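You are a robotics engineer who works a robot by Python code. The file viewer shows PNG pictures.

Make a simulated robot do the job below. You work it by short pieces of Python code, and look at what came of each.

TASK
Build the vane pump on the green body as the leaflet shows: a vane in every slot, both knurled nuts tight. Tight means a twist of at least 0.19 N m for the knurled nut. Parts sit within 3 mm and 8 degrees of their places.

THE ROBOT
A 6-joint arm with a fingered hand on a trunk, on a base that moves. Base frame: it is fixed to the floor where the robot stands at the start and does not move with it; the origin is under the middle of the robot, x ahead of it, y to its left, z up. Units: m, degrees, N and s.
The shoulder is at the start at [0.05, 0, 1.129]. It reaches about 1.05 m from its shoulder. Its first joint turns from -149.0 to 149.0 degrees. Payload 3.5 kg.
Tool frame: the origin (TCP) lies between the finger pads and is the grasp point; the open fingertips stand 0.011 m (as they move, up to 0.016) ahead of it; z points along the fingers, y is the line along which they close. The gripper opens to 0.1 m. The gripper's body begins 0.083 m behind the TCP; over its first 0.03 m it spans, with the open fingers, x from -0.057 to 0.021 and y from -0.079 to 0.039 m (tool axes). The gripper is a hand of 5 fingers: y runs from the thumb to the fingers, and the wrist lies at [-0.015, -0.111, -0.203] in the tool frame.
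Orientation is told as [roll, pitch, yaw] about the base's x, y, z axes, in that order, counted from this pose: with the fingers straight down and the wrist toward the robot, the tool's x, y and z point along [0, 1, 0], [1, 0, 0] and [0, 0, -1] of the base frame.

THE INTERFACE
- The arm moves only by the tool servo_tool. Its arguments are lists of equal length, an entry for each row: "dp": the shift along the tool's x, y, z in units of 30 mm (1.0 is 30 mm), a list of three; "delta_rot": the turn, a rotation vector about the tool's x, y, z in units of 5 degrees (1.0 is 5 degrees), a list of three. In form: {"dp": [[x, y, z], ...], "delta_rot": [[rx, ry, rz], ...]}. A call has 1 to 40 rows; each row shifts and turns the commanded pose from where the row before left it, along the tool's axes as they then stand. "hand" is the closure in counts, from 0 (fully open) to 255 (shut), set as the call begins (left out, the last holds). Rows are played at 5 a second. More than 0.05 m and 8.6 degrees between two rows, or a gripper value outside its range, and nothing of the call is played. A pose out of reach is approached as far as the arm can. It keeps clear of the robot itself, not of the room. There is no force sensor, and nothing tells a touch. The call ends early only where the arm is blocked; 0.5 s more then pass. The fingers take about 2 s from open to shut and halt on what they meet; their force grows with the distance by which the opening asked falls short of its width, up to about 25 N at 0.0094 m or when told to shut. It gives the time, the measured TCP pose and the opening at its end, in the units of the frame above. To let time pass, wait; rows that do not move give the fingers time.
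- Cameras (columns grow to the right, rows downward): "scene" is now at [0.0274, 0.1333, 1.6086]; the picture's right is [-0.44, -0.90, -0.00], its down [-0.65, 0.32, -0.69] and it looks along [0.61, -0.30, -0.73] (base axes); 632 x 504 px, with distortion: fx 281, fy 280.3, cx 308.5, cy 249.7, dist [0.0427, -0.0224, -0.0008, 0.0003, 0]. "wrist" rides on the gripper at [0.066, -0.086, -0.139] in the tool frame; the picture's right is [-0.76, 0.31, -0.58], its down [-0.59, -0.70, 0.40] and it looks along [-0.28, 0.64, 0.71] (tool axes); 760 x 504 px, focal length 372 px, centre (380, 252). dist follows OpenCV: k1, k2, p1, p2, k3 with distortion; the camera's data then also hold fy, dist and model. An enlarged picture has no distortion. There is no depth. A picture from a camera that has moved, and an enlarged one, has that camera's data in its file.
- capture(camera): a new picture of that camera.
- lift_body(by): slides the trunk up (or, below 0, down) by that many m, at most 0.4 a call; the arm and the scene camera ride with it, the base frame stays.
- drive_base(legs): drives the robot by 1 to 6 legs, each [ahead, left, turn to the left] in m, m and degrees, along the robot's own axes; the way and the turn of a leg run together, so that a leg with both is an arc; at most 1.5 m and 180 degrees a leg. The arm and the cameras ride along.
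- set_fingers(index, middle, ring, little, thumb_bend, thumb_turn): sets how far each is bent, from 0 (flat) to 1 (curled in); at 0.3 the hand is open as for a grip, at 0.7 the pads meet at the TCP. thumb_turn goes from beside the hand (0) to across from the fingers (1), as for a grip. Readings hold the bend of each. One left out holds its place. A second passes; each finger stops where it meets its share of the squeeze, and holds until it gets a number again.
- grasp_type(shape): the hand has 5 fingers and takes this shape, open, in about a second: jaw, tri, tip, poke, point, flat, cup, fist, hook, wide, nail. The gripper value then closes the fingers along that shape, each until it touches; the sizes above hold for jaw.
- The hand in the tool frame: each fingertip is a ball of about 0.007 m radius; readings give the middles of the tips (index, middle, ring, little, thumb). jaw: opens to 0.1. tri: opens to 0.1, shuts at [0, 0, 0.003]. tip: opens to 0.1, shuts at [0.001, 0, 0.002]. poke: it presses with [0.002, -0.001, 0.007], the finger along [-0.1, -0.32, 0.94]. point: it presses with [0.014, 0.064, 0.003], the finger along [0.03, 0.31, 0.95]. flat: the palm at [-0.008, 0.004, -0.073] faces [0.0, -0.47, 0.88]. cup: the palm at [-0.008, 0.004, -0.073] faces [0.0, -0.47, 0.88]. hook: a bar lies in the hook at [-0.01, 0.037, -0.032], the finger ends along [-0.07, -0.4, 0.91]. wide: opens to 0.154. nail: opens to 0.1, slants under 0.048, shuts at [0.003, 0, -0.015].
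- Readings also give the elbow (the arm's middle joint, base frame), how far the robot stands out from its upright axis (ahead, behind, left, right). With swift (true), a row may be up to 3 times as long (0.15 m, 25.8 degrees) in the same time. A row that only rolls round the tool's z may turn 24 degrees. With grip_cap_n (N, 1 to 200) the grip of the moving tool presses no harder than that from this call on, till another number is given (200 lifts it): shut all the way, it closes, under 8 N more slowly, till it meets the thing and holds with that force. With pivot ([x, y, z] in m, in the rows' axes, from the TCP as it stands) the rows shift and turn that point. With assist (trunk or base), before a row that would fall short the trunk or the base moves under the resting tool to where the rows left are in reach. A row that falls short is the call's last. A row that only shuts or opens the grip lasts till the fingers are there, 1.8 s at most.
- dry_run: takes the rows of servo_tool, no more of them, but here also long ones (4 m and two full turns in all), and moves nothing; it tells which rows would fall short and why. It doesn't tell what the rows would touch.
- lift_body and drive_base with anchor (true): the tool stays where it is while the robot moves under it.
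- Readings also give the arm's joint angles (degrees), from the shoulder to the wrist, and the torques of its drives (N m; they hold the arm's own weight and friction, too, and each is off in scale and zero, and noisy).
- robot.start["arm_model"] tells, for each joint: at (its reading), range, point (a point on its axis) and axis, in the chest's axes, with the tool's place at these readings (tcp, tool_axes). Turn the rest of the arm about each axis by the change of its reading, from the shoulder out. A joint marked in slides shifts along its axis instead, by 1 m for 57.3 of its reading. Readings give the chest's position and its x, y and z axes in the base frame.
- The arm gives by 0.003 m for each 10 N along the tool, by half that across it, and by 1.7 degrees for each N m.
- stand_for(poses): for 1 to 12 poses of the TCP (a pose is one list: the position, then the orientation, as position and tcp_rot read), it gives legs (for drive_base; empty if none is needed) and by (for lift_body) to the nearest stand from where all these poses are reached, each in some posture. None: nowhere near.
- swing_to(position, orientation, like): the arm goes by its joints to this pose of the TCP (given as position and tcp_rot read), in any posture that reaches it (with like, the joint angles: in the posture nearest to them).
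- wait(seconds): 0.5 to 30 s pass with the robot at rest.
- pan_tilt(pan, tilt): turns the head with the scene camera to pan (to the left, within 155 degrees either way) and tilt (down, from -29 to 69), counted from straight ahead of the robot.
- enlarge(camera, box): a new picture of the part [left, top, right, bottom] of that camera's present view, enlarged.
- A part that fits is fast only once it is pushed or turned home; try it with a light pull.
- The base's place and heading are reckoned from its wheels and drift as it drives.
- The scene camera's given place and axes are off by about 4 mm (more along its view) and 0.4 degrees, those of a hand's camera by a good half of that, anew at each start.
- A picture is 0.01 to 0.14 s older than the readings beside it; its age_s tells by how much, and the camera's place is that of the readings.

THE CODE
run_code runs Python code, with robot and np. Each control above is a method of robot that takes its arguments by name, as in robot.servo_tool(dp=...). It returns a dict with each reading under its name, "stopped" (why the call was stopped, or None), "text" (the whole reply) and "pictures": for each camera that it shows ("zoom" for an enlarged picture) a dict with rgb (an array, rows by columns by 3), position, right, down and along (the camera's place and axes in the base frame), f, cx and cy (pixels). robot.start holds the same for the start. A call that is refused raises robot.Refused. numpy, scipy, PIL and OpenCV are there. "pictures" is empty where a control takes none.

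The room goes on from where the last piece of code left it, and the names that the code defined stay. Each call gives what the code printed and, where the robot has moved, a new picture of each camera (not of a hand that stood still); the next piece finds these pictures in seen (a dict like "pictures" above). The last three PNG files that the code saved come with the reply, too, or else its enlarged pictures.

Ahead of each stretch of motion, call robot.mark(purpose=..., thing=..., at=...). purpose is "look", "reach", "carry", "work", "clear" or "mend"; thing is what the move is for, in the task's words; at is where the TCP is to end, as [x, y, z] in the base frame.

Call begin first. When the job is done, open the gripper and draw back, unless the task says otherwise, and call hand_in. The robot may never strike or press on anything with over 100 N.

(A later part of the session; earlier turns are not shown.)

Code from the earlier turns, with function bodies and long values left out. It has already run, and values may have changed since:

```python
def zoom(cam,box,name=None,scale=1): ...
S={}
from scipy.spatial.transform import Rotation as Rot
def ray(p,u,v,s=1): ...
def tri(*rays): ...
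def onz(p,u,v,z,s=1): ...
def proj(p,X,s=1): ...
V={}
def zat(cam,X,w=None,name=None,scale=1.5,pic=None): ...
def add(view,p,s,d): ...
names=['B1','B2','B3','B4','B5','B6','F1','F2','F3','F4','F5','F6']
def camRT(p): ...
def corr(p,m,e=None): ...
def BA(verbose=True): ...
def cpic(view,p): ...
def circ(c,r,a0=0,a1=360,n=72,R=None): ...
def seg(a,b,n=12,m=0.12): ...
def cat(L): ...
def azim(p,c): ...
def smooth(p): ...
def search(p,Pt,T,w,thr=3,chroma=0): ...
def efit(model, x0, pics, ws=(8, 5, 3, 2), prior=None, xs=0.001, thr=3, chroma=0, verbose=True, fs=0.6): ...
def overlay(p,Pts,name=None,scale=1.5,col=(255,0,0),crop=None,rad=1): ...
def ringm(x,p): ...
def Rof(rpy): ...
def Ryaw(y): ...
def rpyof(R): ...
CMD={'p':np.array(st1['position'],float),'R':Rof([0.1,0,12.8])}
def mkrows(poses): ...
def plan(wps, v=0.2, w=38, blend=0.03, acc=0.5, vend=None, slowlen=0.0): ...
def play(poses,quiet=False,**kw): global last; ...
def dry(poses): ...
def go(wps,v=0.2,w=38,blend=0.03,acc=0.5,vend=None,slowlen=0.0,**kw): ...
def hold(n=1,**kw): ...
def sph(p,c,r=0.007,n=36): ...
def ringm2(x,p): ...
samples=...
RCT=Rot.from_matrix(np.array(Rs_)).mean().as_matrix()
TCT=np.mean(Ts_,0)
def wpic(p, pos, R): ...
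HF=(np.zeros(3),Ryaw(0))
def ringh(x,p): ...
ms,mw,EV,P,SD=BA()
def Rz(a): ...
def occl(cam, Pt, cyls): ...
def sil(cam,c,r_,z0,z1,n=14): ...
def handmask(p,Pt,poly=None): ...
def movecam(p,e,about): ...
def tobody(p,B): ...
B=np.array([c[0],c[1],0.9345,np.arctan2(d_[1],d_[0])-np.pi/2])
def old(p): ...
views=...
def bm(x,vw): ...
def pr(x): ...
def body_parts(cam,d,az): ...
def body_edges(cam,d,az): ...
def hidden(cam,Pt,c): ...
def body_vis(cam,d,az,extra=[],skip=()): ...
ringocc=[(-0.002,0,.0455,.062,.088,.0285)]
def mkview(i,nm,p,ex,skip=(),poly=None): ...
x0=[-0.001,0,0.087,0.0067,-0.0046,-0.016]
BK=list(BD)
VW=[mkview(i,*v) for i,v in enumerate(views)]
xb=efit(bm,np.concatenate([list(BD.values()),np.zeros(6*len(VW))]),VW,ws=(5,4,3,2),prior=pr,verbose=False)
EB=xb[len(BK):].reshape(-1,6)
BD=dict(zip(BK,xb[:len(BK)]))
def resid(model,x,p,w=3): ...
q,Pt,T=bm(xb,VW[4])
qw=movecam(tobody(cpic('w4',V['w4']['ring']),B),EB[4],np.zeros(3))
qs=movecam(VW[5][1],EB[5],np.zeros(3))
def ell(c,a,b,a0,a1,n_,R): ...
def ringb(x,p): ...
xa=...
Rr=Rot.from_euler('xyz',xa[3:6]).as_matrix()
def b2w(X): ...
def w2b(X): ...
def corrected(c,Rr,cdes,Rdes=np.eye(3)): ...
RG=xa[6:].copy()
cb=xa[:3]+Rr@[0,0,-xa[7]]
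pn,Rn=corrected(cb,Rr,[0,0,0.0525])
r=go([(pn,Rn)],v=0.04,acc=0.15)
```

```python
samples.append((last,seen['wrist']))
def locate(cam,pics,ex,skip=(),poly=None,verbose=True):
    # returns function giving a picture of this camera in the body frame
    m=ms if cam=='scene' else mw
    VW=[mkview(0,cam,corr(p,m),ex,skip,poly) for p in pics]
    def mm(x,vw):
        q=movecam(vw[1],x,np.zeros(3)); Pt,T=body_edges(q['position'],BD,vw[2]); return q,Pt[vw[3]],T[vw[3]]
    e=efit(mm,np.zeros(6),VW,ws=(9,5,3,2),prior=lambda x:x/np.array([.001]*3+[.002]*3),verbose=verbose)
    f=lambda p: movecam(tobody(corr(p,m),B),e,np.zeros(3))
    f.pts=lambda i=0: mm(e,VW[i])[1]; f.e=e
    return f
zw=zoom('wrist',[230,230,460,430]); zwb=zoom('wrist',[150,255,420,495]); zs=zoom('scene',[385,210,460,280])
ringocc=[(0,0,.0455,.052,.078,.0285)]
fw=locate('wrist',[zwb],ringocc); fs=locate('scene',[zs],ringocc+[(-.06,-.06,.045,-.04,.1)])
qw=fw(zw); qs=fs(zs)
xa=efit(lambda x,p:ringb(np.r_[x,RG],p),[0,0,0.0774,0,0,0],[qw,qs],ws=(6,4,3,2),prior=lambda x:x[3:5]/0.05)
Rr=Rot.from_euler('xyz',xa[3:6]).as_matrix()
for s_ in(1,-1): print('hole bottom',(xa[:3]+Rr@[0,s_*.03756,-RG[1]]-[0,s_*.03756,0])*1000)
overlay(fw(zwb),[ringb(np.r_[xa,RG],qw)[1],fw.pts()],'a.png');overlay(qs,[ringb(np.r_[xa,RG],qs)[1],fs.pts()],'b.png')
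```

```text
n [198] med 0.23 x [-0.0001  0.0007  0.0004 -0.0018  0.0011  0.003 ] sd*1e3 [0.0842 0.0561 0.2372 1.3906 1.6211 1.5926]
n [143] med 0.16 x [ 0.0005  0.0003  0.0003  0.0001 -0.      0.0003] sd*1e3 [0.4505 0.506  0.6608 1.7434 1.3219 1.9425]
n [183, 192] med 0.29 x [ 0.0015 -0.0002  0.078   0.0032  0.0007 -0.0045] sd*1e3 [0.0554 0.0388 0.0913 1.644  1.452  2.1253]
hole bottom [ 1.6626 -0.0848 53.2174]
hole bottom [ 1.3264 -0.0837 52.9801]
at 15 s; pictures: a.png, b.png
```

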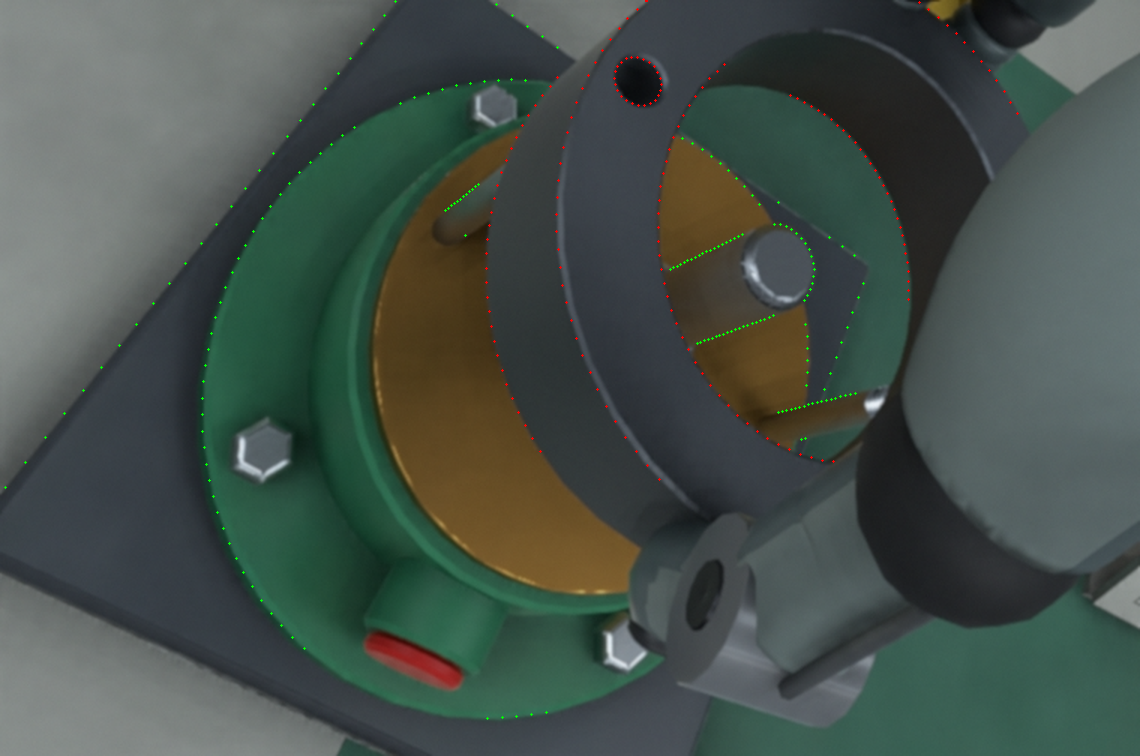

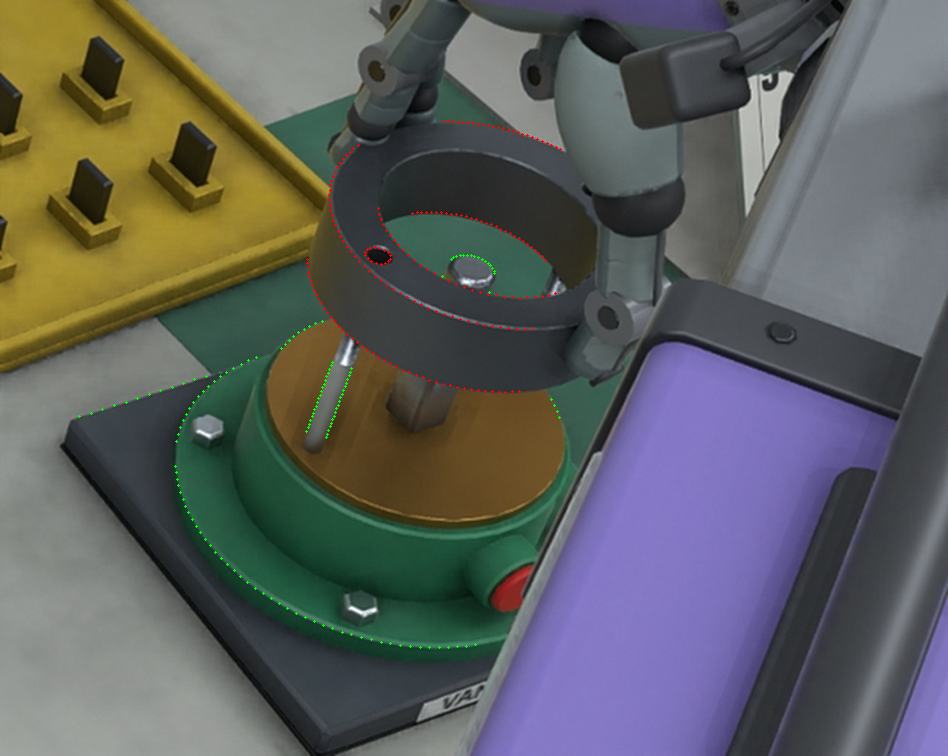

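```python
def meas_ring(zg):
    global qw,qs,fw,fs,zw,zwb,zs,xa,Rr
    zw=zoom('wrist',[230,230,460,430]); zwb=zoom('wrist',[150,255,420,495]); zs=zoom('scene',[385,210,460,280])
    ringocc=[(0,0,.0455,zg-.001,zg+.026,.0285)]
    fw=locate('wrist',[zwb],ringocc,verbose=False); fs=locate('scene',[zs],ringocc+[(-.06,-.06,.045,-.04,.1)],verbose=False)
    qw=fw(zw); qs=fs(zs)
    xa=efit(lambda x,p:ringb(np.r_[x,RG],p),[0,0,zg+RG[1],0,0,0],[qw,qs],ws=(12,6,4,3,2),prior=lambda x:x[3:5]/0.05)
    Rr=Rot.from_euler('xyz',xa[3:6]).as_matrix()
    for s_ in(1,-1): print('hole bottom',(xa[:3]+Rr@[0,s_*.03756,-RG[1]]-[0,s_*.03756,0])*1000)
    overlay(fw(zwb),[ringb(np.r_[xa,RG],qw)[1],fw.pts()],'a.png');overlay(qs,[ringb(np.r_[xa,RG],qs)[1],fs.pts()],'b.png')
def vistool(qw):
    # tool pose in the base frame from the located wrist camera
    R,T=camRT(qw); R=Rz(B[3])@R; T=b2w(T)
    R=R@Rot.from_rotvec(mw[3:]).as_matrix().T; T=T-R@mw[:3]
    Rt=R@RCT.T; return T-Rt@TCT,Rt
def viserr(qw):
    p_,R_=vistool(qw); print('vision-cmd mm',((p_-CMD['p'])*1000).round(2),'deg',np.degrees(Rot.from_matrix(R_@CMD['R'].T).as_rotvec()).round(2)); return p_,R_
viserr(qw)
cb=xa[:3]+Rr@[0,0,-RG[1]]
pn,Rn=corrected(cb,Rr,[0,0,0.0515]); print(pn-CMD['p'],rpyof(Rn))
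r=go([(pn,Rn)],v=0.02,acc=0.05)
meas_ring(0.0515); viserr(qw)
```

```text
vision-cmd mm [-0.07  1.15  1.93] deg [-0.    0.16 -0.17]
[-0.0015 -0.0001 -0.0016] [-0.5859  0.5058 10.0126]
t=15.8 rows=2 pos=[0.6565, -0.1971, 1.0065] rot=[-0.6, 0.2, 10.1] err_mm=[-0.1  0.7  0.8] err_deg=[ 0.04 -0.3   0.09] w=0.0797 stop=None
   q=[58.2, 98.3, 0.0, 4.8, 30.1, -76.9, -56.9] tq=[0.03, 26.47, 0.85, 4.07, 1.39, 0.99, 0.07] chestz=1.1301
n [187, 193] med 0.24 x [-0.0002 -0.0001  0.0759 -0.0004 -0.0055  0.0042] sd*1e3 [0.0566 0.0357 0.0855 1.4946 1.4253 2.1608]
hole bottom [-0.2447 -0.1216 51.0082]
hole bottom [ 0.0707 -0.1209 51.0399]
vision-cmd mm [-0.08  1.    1.14] deg [ 0.08 -0.28  0.02]
at 16 s; pictures: scene, wrist, a.png, b.png
```

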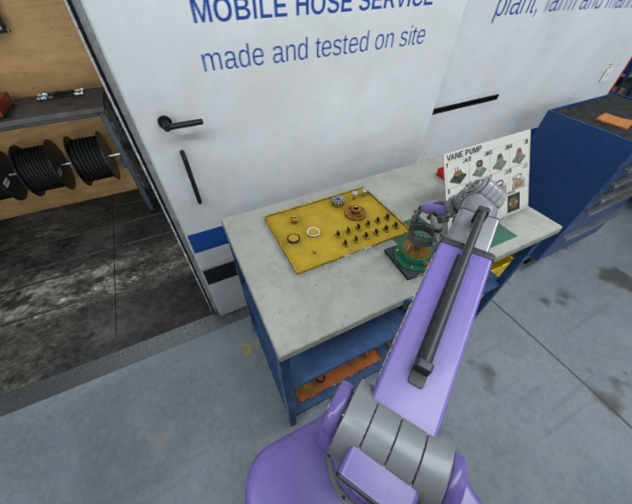

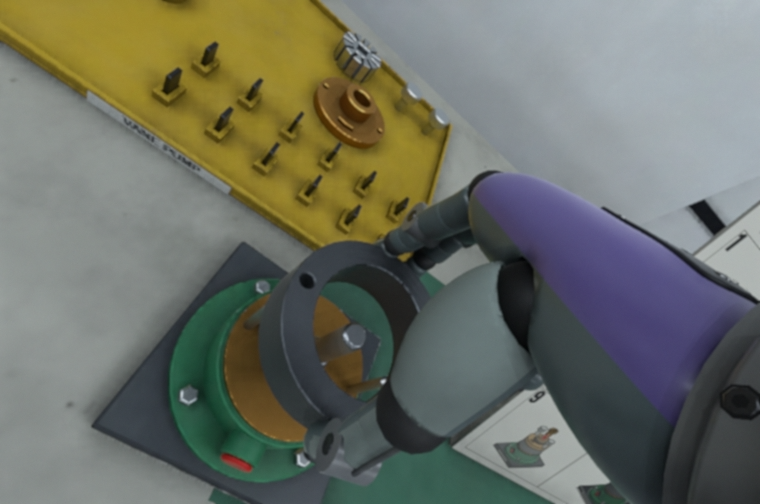

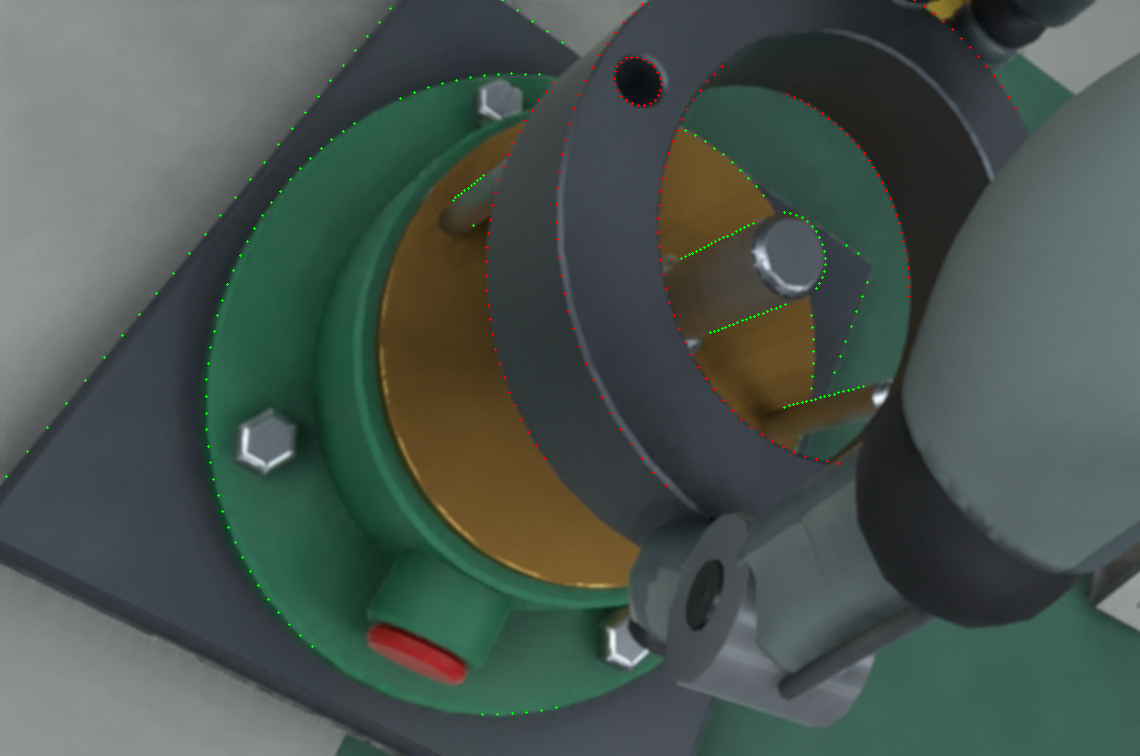

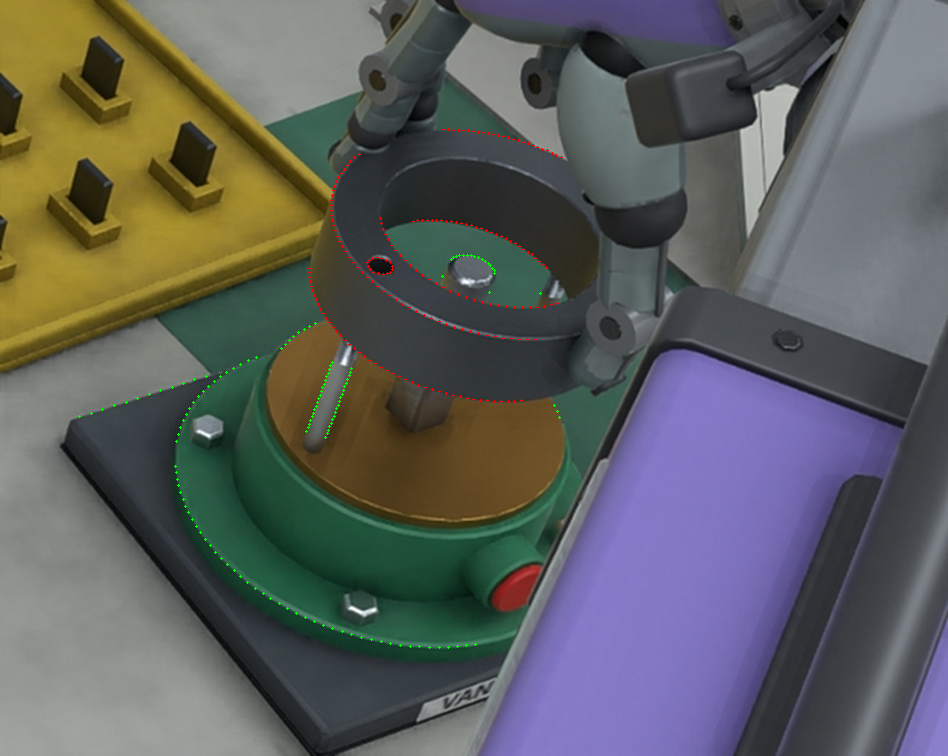

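```python
r=go([(CMD['p']+[0,0,-0.010],CMD['R'])],v=0.012,acc=0.05); print(r['fingertips'])
meas_ring(0.041); _=viserr(qw)
```

```text
t=17.5 rows=6 pos=[0.6549, -0.1973, 0.9958] rot=[-0.9, 0.5, 10.0] err_mm=[-1.7  0.5  0.1] err_deg=[-0.31 -0.06 -0.01] w=0.0798 stop=None
   q=[58.1, 97.3, 0.0, 4.7, 29.9, -75.9, -57.4] tq=[0.52, 25.34, 0.65, 2.35, 1.16, 0.72, -0.05] chestz=1.1301
[[0.0081, 0.0441, 0.0034], [-0.0091, 0.0438, 0.0047], [-0.0233, -0.0193, -0.055], [-0.0325, -0.0165, -0.0636], [-0.0006, -0.0512, 0.0028]]
n [182, 194] med 0.27 x [-0.0001 -0.0002  0.0657  0.0194 -0.0005  0.0035] sd*1e3 [0.0597 0.0419 0.0961 1.4623 1.4352 2.6748]
hole bottom [-0.2434  0.3192 41.6165]
hole bottom [ 0.0206  0.3338 40.157 ]
vision-cmd mm [-0.28  0.98  1.21] deg [-0.21 -0.04 -0.  ]
at 18 s; pictures: scene, wrist, a.png, b.png
```

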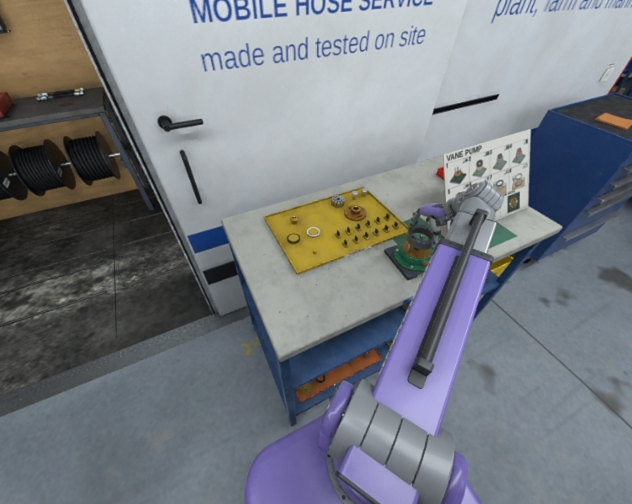

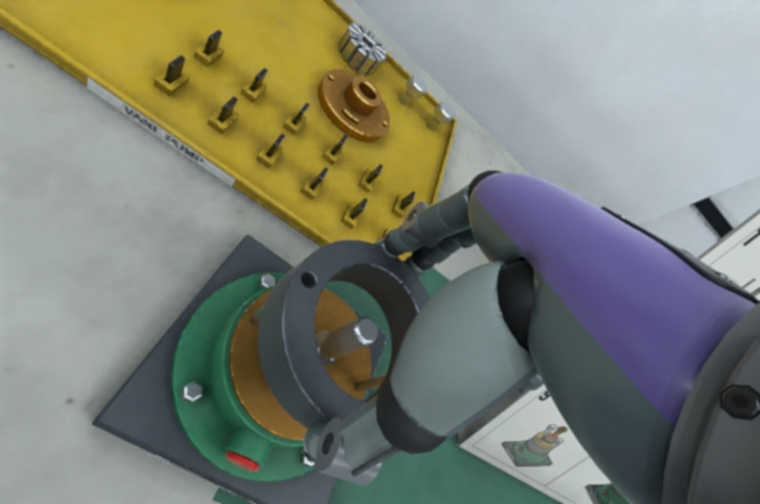

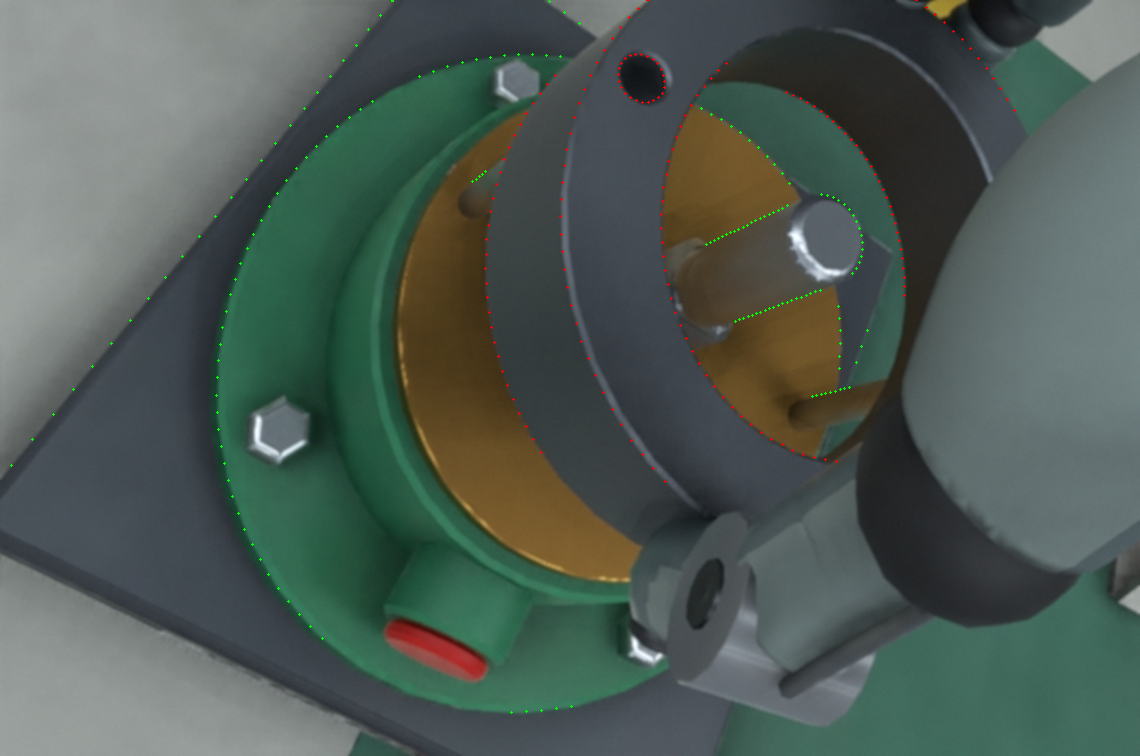

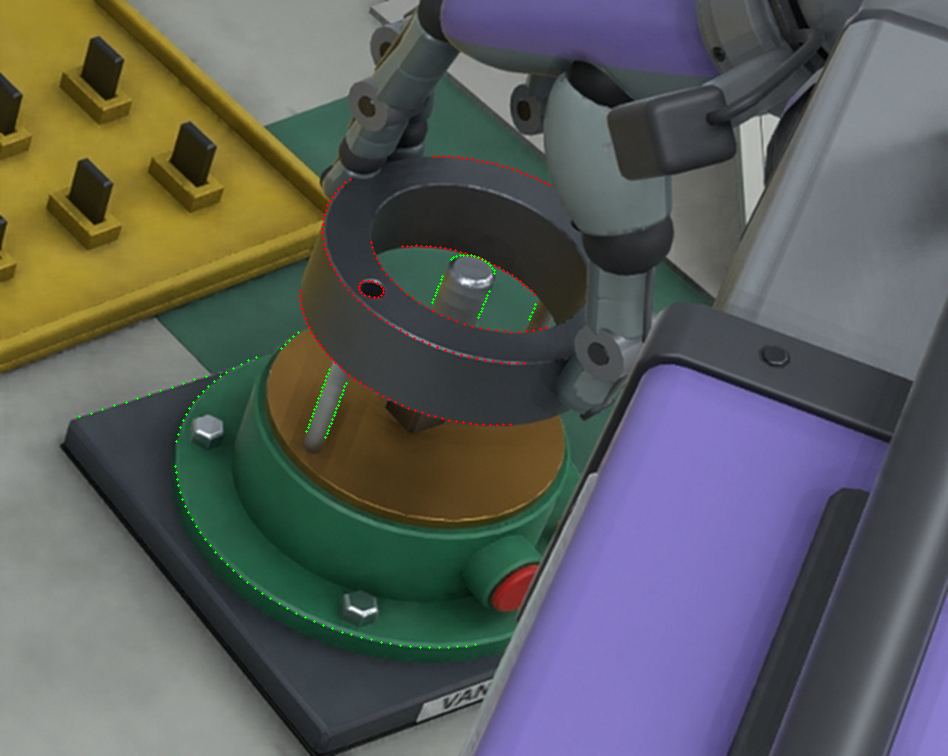

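```python
cb=xa[:3]+Rr@[0,0,-RG[1]]
Rh=Rot.from_euler('xyz',[xa[3]*0.8,0,0]).as_matrix()
p1,R1=corrected(cb,Rh,[cb[0],0.0001,0.034]); p2=p1+[0,0,-0.0332]
r=go([(p1,R1),(p2,R1)],v=0.025,acc=0.08,blend=0.003); print(r['fingertips'])
meas_ring(0.001); _=viserr(qw)
```

```text
t=19.8 rows=10 pos=[0.6574, -0.1974, 0.9558] rot=[-1.3, 0.7, 10.0] err_mm=[0.9 0.3 0.1] err_deg=[ 0.14  0.21 -0.01] w=0.0797 stop=None
   q=[58.0, 93.3, 0.0, 4.4, 30.1, -72.2, -59.7] tq=[1.04, 23.5, 0.49, 0.86, 0.69, 0.64, 0.06] chestz=1.1301
[[0.0081, 0.0441, 0.0034], [-0.0091, 0.0438, 0.0047], [-0.0233, -0.0193, -0.055], [-0.0325, -0.0165, -0.0636], [-0.0006, -0.0512, 0.0028]]
n [158, 166] med 0.31 x [-0.001   0.0002  0.026  -0.0026  0.0029  0.0041] sd*1e3 [0.0688 0.0455 0.119  2.1275 1.7036 3.4136]
hole bottom [-1.268   0.1162  1.0402]
hole bottom [-0.9569  0.1171  1.2388]
vision-cmd mm [-1.    0.56  1.1 ] deg [ 0.1  -0.04  0.04]
at 20 s; pictures: scene, wrist, a.png, b.png
```

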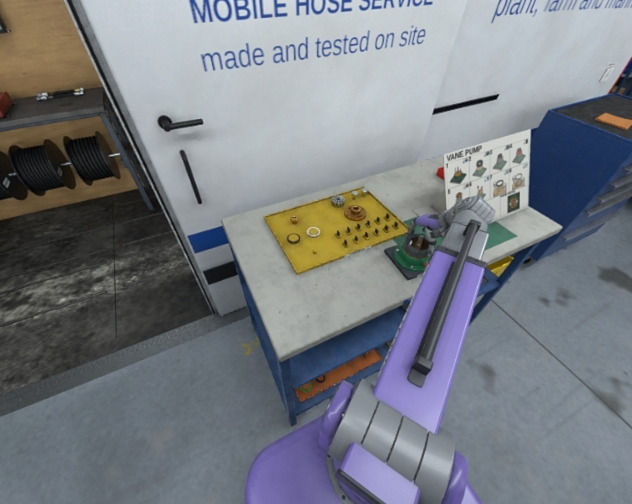

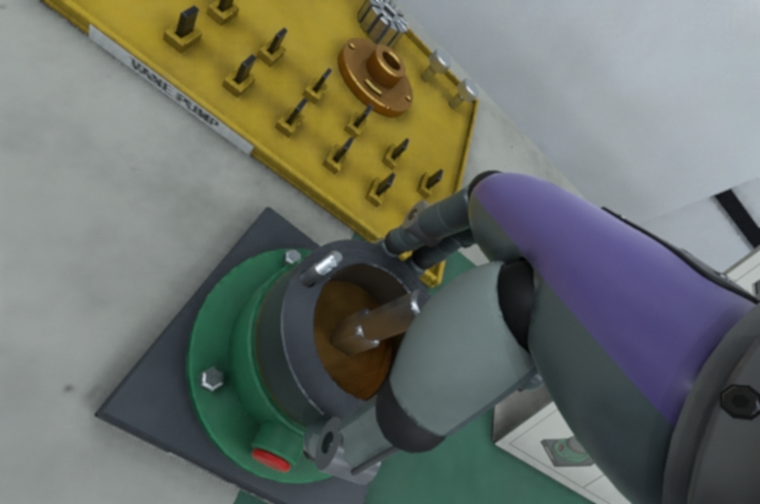

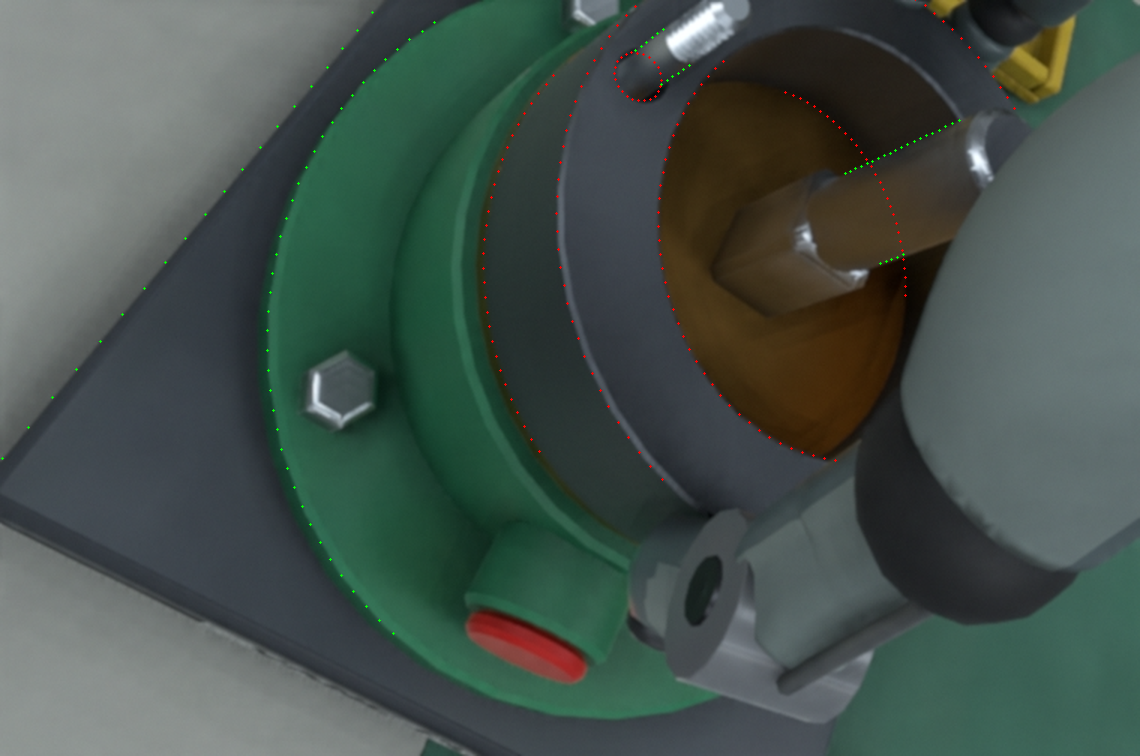

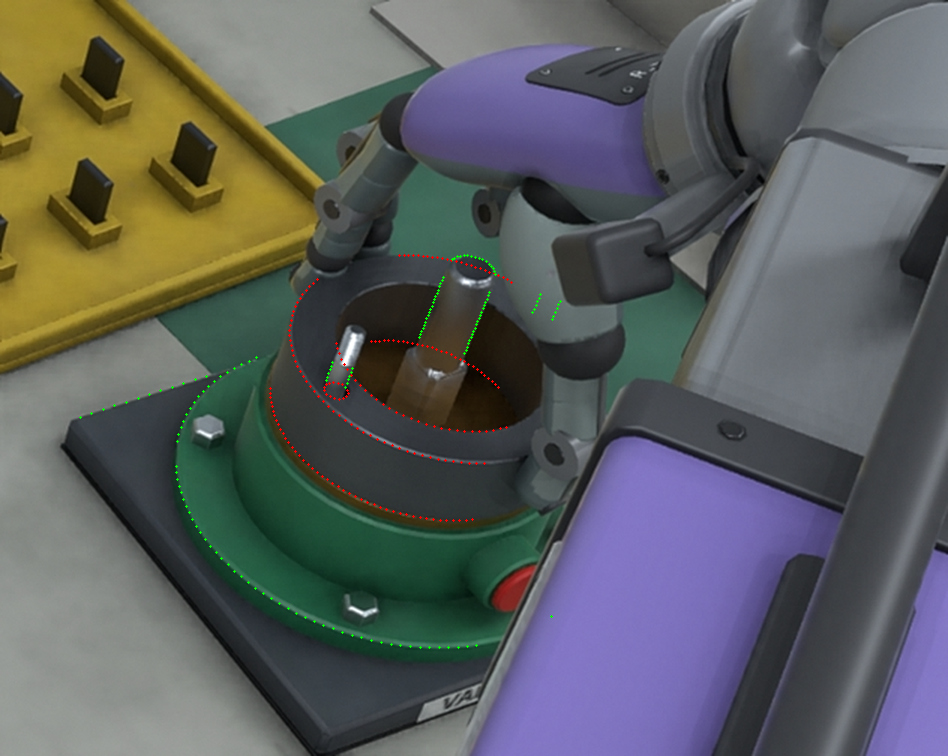

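```python
samples.append((last,seen['wrist']))
q=cpic('w1',V['w1']['ring']); zt_=P['rotor'][2]; c=P['rotor']; print(c)
for nm,uv in dict(sq1=(832,531),sq2=(892,574),sq3=(865,614),sq4=(804,571),t1=(727,527),t2=(729,559),t3=(738,580),t4=(759,617),t5=(780,636),t6=(817,663),t7=(840,673),t8=(879,683),i1=(788,560),i2=(793,579),i3=(826,615),i4=(847,624)).items():
    X=onz(q,*uv,zt_,1.5)-c; print(nm,(X[:2]*1000).round(1),round(np.hypot(*X[:2])*1000,1),round(np.degrees(np.arctan2(X[1],X[0])),1))
qb=movecam(VW[1][1],EB[1],np.zeros(3)); qb2=movecam(VW[0][1],EB[0],np.zeros(3)); qb0=movecam(VW[3][1],EB[3],np.zeros(3))
for nm,uv in dict(a=(482,327),b=(516,361),c=(559,348)).items(): print('s1 sq',onz(qb,*uv,0,1.6)*1000)
for nm,uv in dict(a=(450,316),b=(481,344),c=(525,325)).items(): print('s0 sq',onz(qb0,*uv,0,1.6)*1000)
for nm,uv in dict(a=(585,355),b=(636,393)).items(): print('w1 sq',onz(qb2,*uv,0,1.5)*1000)
for uv in [(714,272),(772,316)]: print('w sq',onz(fw(zwb),*uv,0,1.5)*1000)
for z in (0.018,0.02,0.022,0.024): print(z,onz(qb,545,288,z,1.6)*1000,onz(fw(zwb),803,243,z,1.5)*1000)
```

```text
[ 1.0017 -0.0374  0.9098]
sq1 [5.3 9. ] 10.5 59.5
sq2 [ 9.9 -5. ] 11.1 -26.7
sq3 [-4.3 -9.1] 10.1 -115.2
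sq4 [-9.   4.9] 10.2 151.5
t1 [-16.8  20.4] 26.4 129.5
t2 [-22.6  14.6] 26.9 147.2
t3 [-24.8  10. ] 26.7 158.0
t4 [-27.6   1.5] 27.6 176.8
t5 [-26.9  -3.9] 27.1 -171.8
t6 [-24.3 -12.4] 27.3 -153.0
t7 [-21.4 -16.6] 27.1 -142.3
t8 [-15.1 -22.5] 27.1 -123.8
i1 [-10.2   8.4] 13.3 140.5
i2 [-12.9   4.6] 13.7 160.4
i3 [-13.   -5.1] 13.9 -158.5
i4 [-10.2  -8.9] 13.6 -139.0
s1 sq [6.4216 5.7656 0.    ]
s1 sq [-5.8142  5.1882  0.    ]
s1 sq [-6.1773 -6.8414  0.    ]
s0 sq [5.8268 6.3451 0.    ]
s0 sq [-5.8227  5.9602  0.    ]
s0 sq [-6.5795 -6.0984  0.    ]
w1 sq [-5.7941  6.4982  0.    ]
w1 sq [-6.4464 -5.9505  0.    ]
w sq [-5.5145  5.9559  0.    ]
w sq [-6.089  -6.1359  0.    ]
0.018 [-1.1503 -0.4742 18.    ] [-2.5749  2.1766 18.    ]
0.02 [-2.5485  1.273  20.    ] [-3.72    3.1011 20.    ]
0.022 [-3.9468  3.0203 22.    ] [-4.8651  4.0256 22.    ]
0.024 [-5.345   4.7675 24.    ] [-6.0103  4.9501 24.    ]
at 20 s; pictures: none, as the robot has not moved
```

```python
RD=dict(ro=.0265,ri=.0136,ws=.0047,a=.0145)
def rotor_edges(d,nseg=6,sq=True):
    L=[]
    for k in range(12):
        Q=Rz(np.radians(15+30*k))
        for s_ in(1,-1): L.append(seg(Q@[d['ri'],s_*d['ws']/2,0],Q@[d['ro'],s_*d['ws']/2,0],nseg,0.15))
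        Q2=Rz(np.radians(45+30*k)); L.append(seg(Q@[d['ro'],d['ws']/2,0],Q2@[d['ro'],-d['ws']/2,0],4,0.2))
    if sq:
        h=d['a']/2
        for k in range(4): Q=Rz(k*np.pi/2); L.append(seg(Q@[h,-h,0],Q@[h,h,0],8,0.15))
    return cat(L)
def place(PT,x):
    Rr=Rot.from_euler('xyz',x[3:6]).as_matrix(); return PT[0]@Rr.T+x[:3],PT[1]@Rr.T
RK=list(RD)
pics=[cpic('w1',V['w1']['ring']),cpic('s1',V['s1']['ring']),cpic('w3',V['w3']['rotor']),old(cpic('s0',S['ring']))]
def rm(x,ip):
    i,p=ip; return (p,*place(rotor_edges(dict(zip(RK,x[3:7]))),np.r_[x[7+2*i:9+2*i],x[0],0,0,x[1]]))
c=P['rotor']
xo=efit(rm,[c[2],np.radians(17),0,*RD.values(),*np.tile(c[:2],4)],list(enumerate(pics)),ws=(4,3,2,2),prior=lambda x:np.array([(x[0]-c[2])/1e-4,x[2]]))
print(np.degrees(xo[1]))
for i,f in ((0,'a.png'),(2,'b.png')): overlay(pics[i],rm(xo,(i,pics[i]))[1],f)
```

```text
n [80, 83, 66, 80] med 0.27 x [ 0.9097  0.2938  0.      0.0271 -1.3573  0.0038  0.0146  1.0013 -0.0377  1.0009 -0.0377  1.0016 -0.0373  1.0006 -0.0371] sd*1e3 [    0.1019     9.1256  1000.         0.1499 19231.1723     1.0662     0.0913     0.1672     0.094      0.202      0.1325     0.1062     0.1213
     0.183      0.1002]
16.835155557565262
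at 20 s; pictures: a.png, b.png
```

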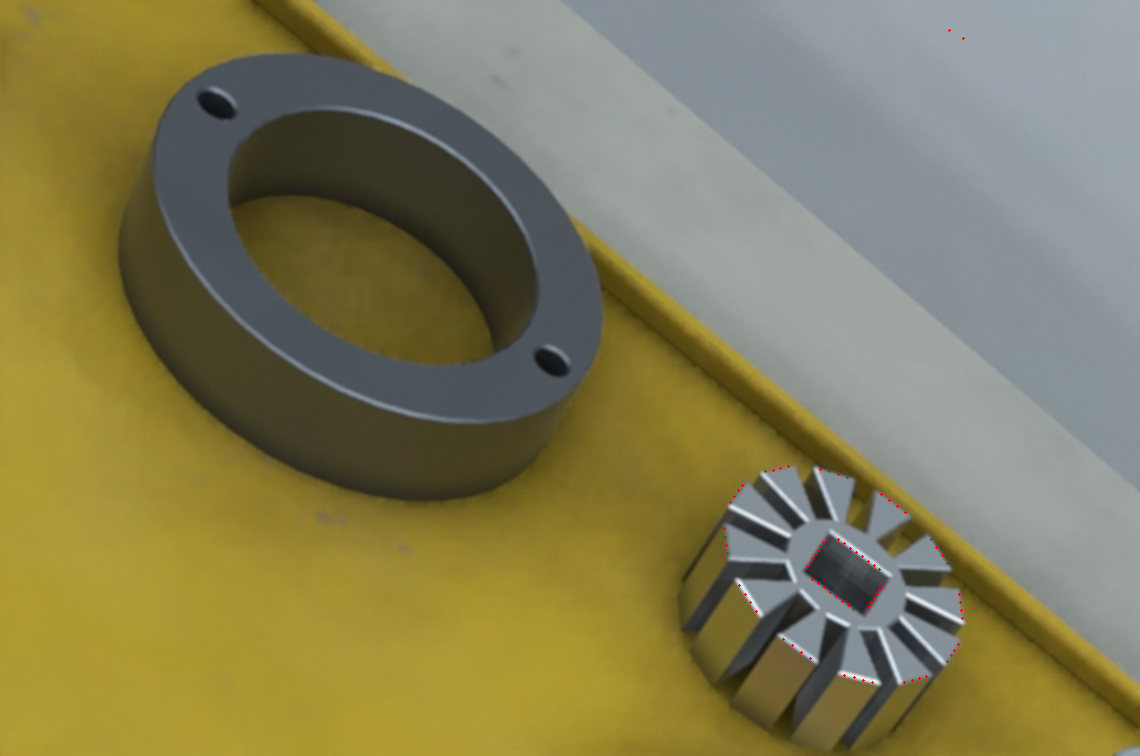

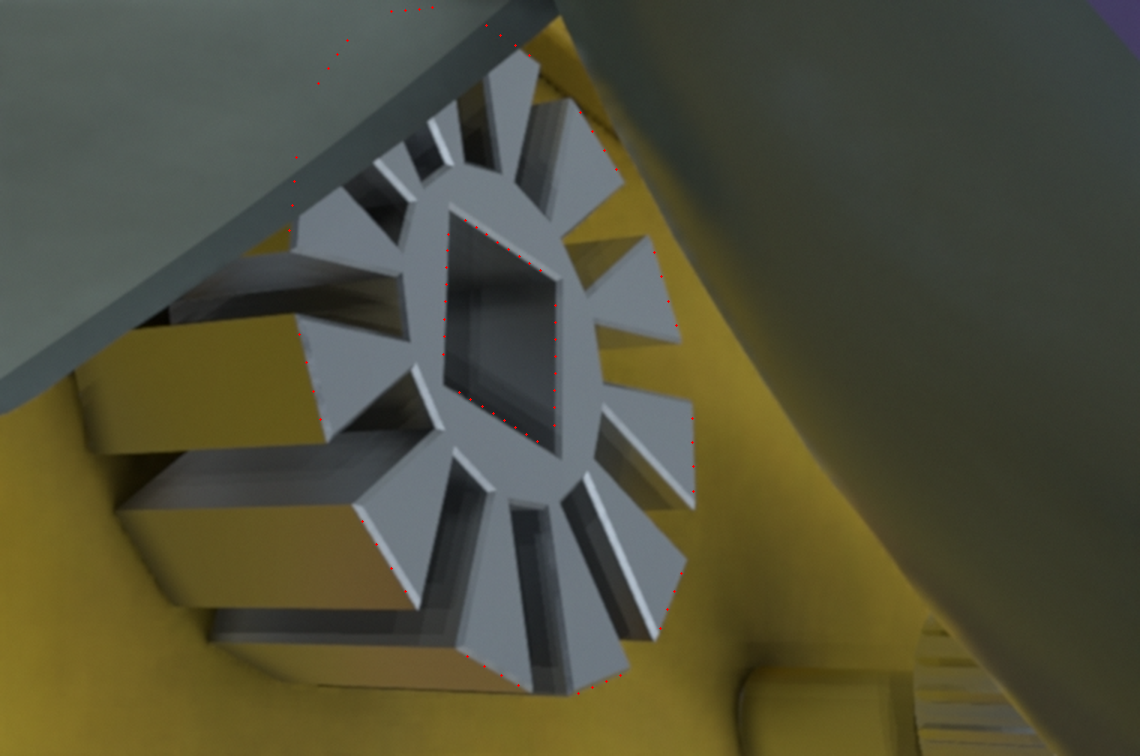

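```python
xo=efit(rm,[c[2],np.radians(17),0,.027,.0136,.0048,.0146,*np.tile([1.0013,-.0375],4)],list(enumerate(pics)),ws=(3,3,2,2),prior=lambda x:np.array([(x[0]-c[2])/1e-4,x[2],(x[4]-.0136)/1e-6]))
print(np.degrees(xo[1]),xo[3:7]*1000); RD=dict(zip(RK,xo[3:7]))
overlay(pics[2],rm(xo,(2,pics[2]))[1],'a.png')
# vanes: box silhouettes
def box_sil(cam,x,dims,zlo=None,n_=6):
    # x: top centre + euler; dims (w,t,h); returns silhouette edges
    w,t_,h=dims; Rr=Rot.from_euler('xyz',x[3:6]).as_matrix(); cl=Rr.T@(cam-x[:3]); L=[]
    sx,sy=np.sign(cl[0]),np.sign(cl[1]); a,b=w/2,t_/2; hh=h if zlo is None else zlo
    L=[seg([-sx*a,-b,0],[-sx*a,b,0],3,.25),seg([-a,-sy*b,0],[a,-sy*b,0],n_),seg([sx*a,-sy*b,0],[sx*a,-sy*b,-hh],2*n_),seg([-sx*a,sy*b,0],[-sx*a,sy*b,-hh],2*n_)]
    if zlo is None: L+=[seg([sx*a,-b,-h],[sx*a,b,-h],3,.25),seg([-a,sy*b,-h],[a,sy*b,-h],n_)]
    return place(cat(L),x)
vp=[cpic('w1',V['w1']['vanes']),cpic('s1',V['s1']['vanes']),cpic('w4',V['w4']['vanes']),old(cpic('s0',S['vanes']))]
def vm(x,ip):
    i,p=ip; q=movecam(p,np.r_[x[50+3*i:53+3*i],0,0,0],np.zeros(3))
    return (q,*cat([box_sil(p['position'],np.r_[x[2+4*k:5+4*k],0,0,x[5+4*k]],(x[0],x[1],0),.014,4) for k in range(12)]))
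x0=np.r_[.013,.0038,np.concatenate([np.r_[P[k],np.radians(13.3)] for k in names]),np.zeros(12)]
xv=efit(vm,x0,list(enumerate(vp)),ws=(4,3,2),prior=lambda x:np.r_[x[50:]/5e-4],verbose=False)
print(xv[:2]*1000); VT=xv[2:50].reshape(12,4); print(np.c_[VT[:,:3],np.degrees(VT[:,3])]); print(xv[50:]*1000)
q,Pt,_=vm(xv,(2,vp[2])); overlay(q,Pt,'b.png')
```

```text
n [224, 224, 188, 224] med 0.34 x [ 0.9097  0.2956  0.      0.0269  0.0136  0.0045  0.0146  1.0013 -0.0377  1.001  -0.0377  1.0016 -0.0373  1.0007 -0.0371] sd*1e3 [   0.1031    0.9678 1000.        0.0392    0.001     0.0394    0.0849    0.1388    0.0622    0.1627    0.0931    0.1032    0.114     0.1617
    0.0706]
16.937335830097357 [26.9297 13.6     4.5497 14.6074]
[14.9868  3.6616]
[[ 0.8139  0.0196  0.9095 13.2812]
 [ 0.8236 -0.0232  0.9094 12.8991]
 [ 0.8332 -0.066   0.9095 12.9793]
 [ 0.8434 -0.1091  0.9089 13.1473]
 [ 0.8531 -0.1519  0.9089 12.6303]
 [ 0.8628 -0.1948  0.9088 12.5093]
 [ 0.7632  0.0081  0.9095 12.9762]
 [ 0.773  -0.0348  0.9094 12.8438]
 [ 0.7825 -0.0775  0.9095 12.7259]
 [ 0.7928 -0.1207  0.9089 13.5262]
 [ 0.8025 -0.1635  0.9088 12.6673]
 [ 0.8121 -0.2063  0.9088 12.4187]]
[ 0.1133  0.2779 -0.1301 -0.0859  0.096  -0.0864 -0.0777 -0.0971  0.0462  0.0548 -0.342   0.226 ]
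at 20 s; pictures: a.png, b.png
```

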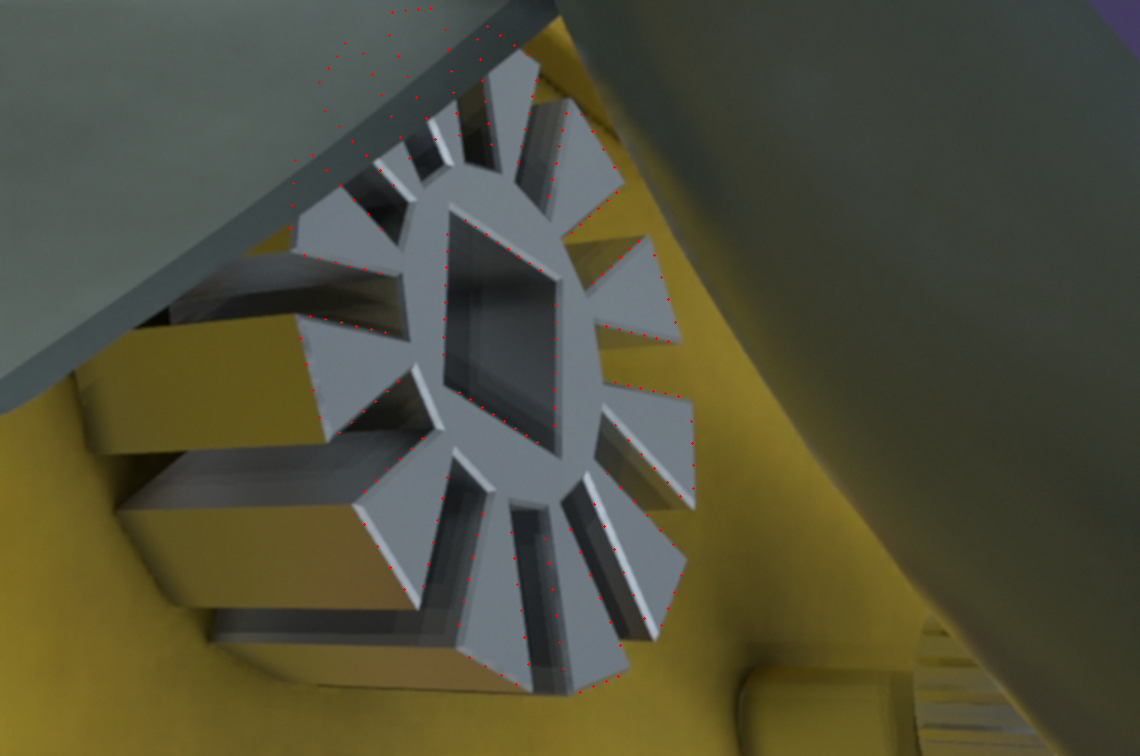

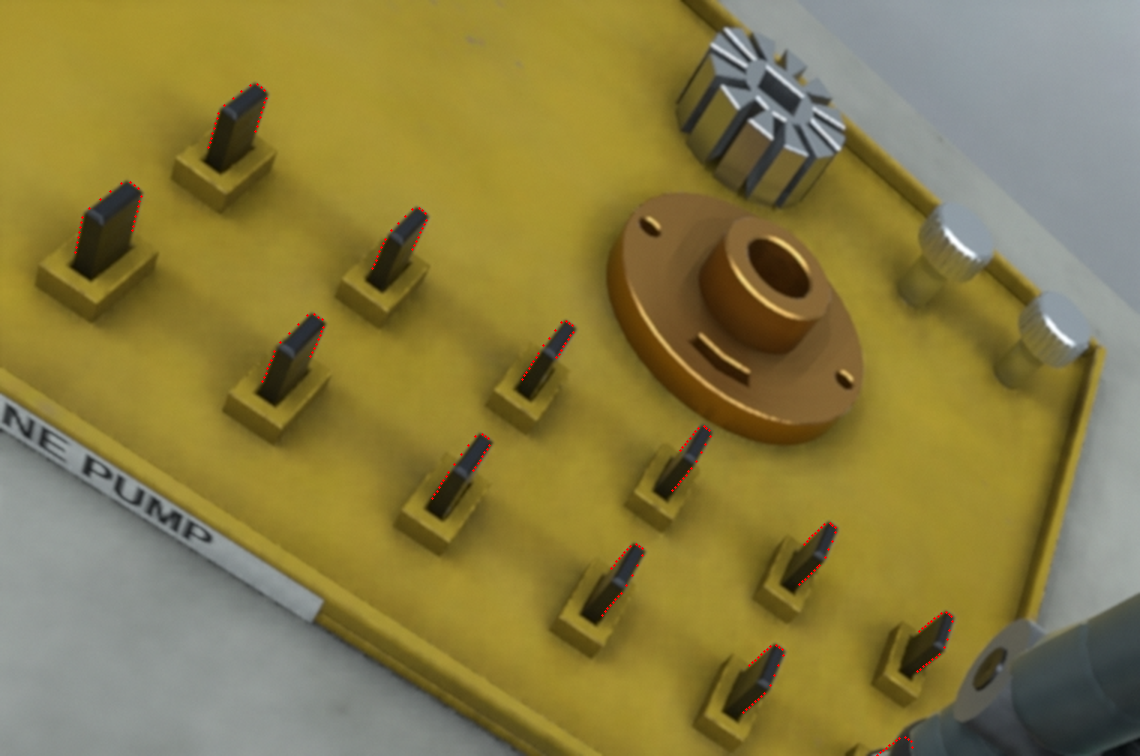

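```python
r=go([(CMD['p']+Rz(B[3])@[0.0008,-0.0001,-0.0008],CMD['R'])],v=0.01,acc=0.1,quiet=True)
robot.mark(purpose='clear',thing='dark ring',at=[0.657,-0.197,1.03])
p0=CMD['p'].copy()
r=play([(p0,CMD['R'])]*2+plan([(p0+[0,0,0.065],10)],v=0.15,acc=0.6),hand=0,quiet=True)
rot_c=np.array([1.0013,-0.0375,0.9100]); OFF=np.array([-0.0005,0.0008,0.0011])  # true - commanded
robot.mark(purpose='reach',thing='rotor',at=[1.0013,-0.0375,0.911])
hov=rot_c+[0,0,0.035]-OFF
r=go([(CMD['p']+[0.05,0.025,0.02],10),(hov+[-0.02,-0.01,0.04],16.9),(hov,16.9)],v=0.22,acc=0.45,blend=0.04,hand=75); print(r['fingertips'])
```

```text
t=26.4 rows=12 pos=[0.9996, -0.0383, 0.945] rot=[-0.3, 0.0, 16.7] err_mm=[-2.2  0.   1.1] err_deg=[-0.29 -0.09 -0.2 ] w=0.069 stop=None
   q=[31.7, 91.5, 0.0, 17.2, 23.4, -61.9, -41.4] tq=[-0.13, 29.0, 0.74, 0.66, 0.57, 0.84, -0.07] chestz=1.1281
[[0.0085, 0.0424, 0.0032], [-0.0085, 0.0423, 0.004], [-0.0243, -0.0167, -0.0412], [-0.0336, -0.0156, -0.049], [0.0004, -0.0436, 0.0032]]
at 26 s; pictures: scene, wrist
```

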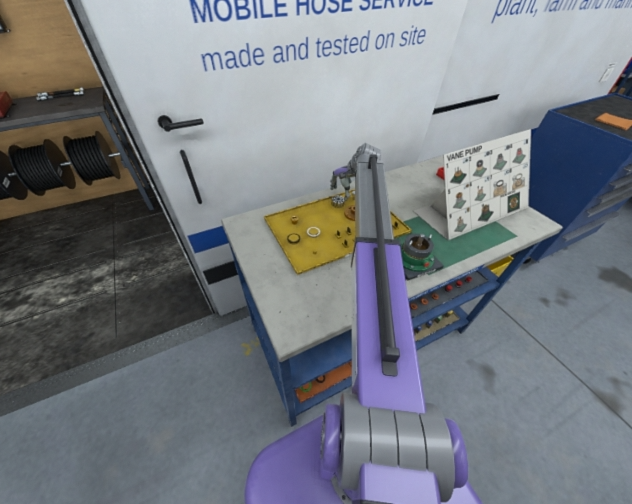

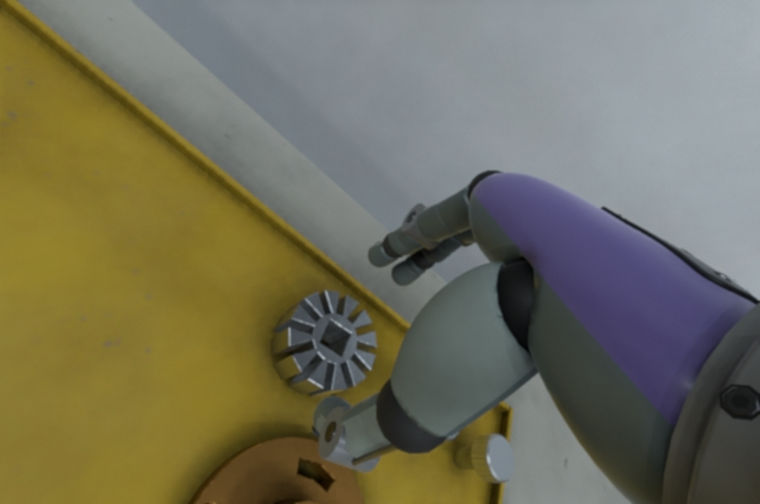

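```python
samples.append((last,seen['wrist'])); V['w9']={'full':seen['wrist']}
def upd_ct():
    global RCT,TCT
    Rs_=[];Ts_=[]
    for rd,p in samples:
        Rt=Rof(rd['tcp_rot']); Rc,Tc=camRT(p); Rs_.append(Rt.T@Rc); Ts_.append(Rt.T@(Tc-rd['position']))
    RCT=Rot.from_matrix(np.array(Rs_)).mean().as_matrix(); TCT=np.mean(Ts_,0); print(len(samples),TCT*1000,np.std(Ts_,0)*1000)
upd_ct()
V['w9']['rotor']=zr=zoom('wrist',[240,283,410,400])
V['w9']['tips']=zoom('wrist',[330,215,457,299])
zs=zoom('scene',[392,226,445,272],'b.png',1.6)
q=wpic(zr,*HF)
def rotm(x,p): return (p,*place(rotor_edges(RD),x))
xh=efit(rotm,[0.001,0,-0.035,0,0,0],[q],ws=(10,6,4,3,2),prior=lambda x:x[3:5]/0.004)
overlay(q,rotm(xh,q)[1],'a.png')
```

```text
8 [  66.4872  -85.8569 -138.3485] [0.5709 0.9966 0.3917]
n [222] med 0.3 x [ 0.0016  0.0014 -0.0354  0.0052  0.0003  0.0032] sd*1e3 [0.1029 0.0737 0.2008 2.609  2.2952 1.0755]
at 26 s; pictures: b.png, a.png
```

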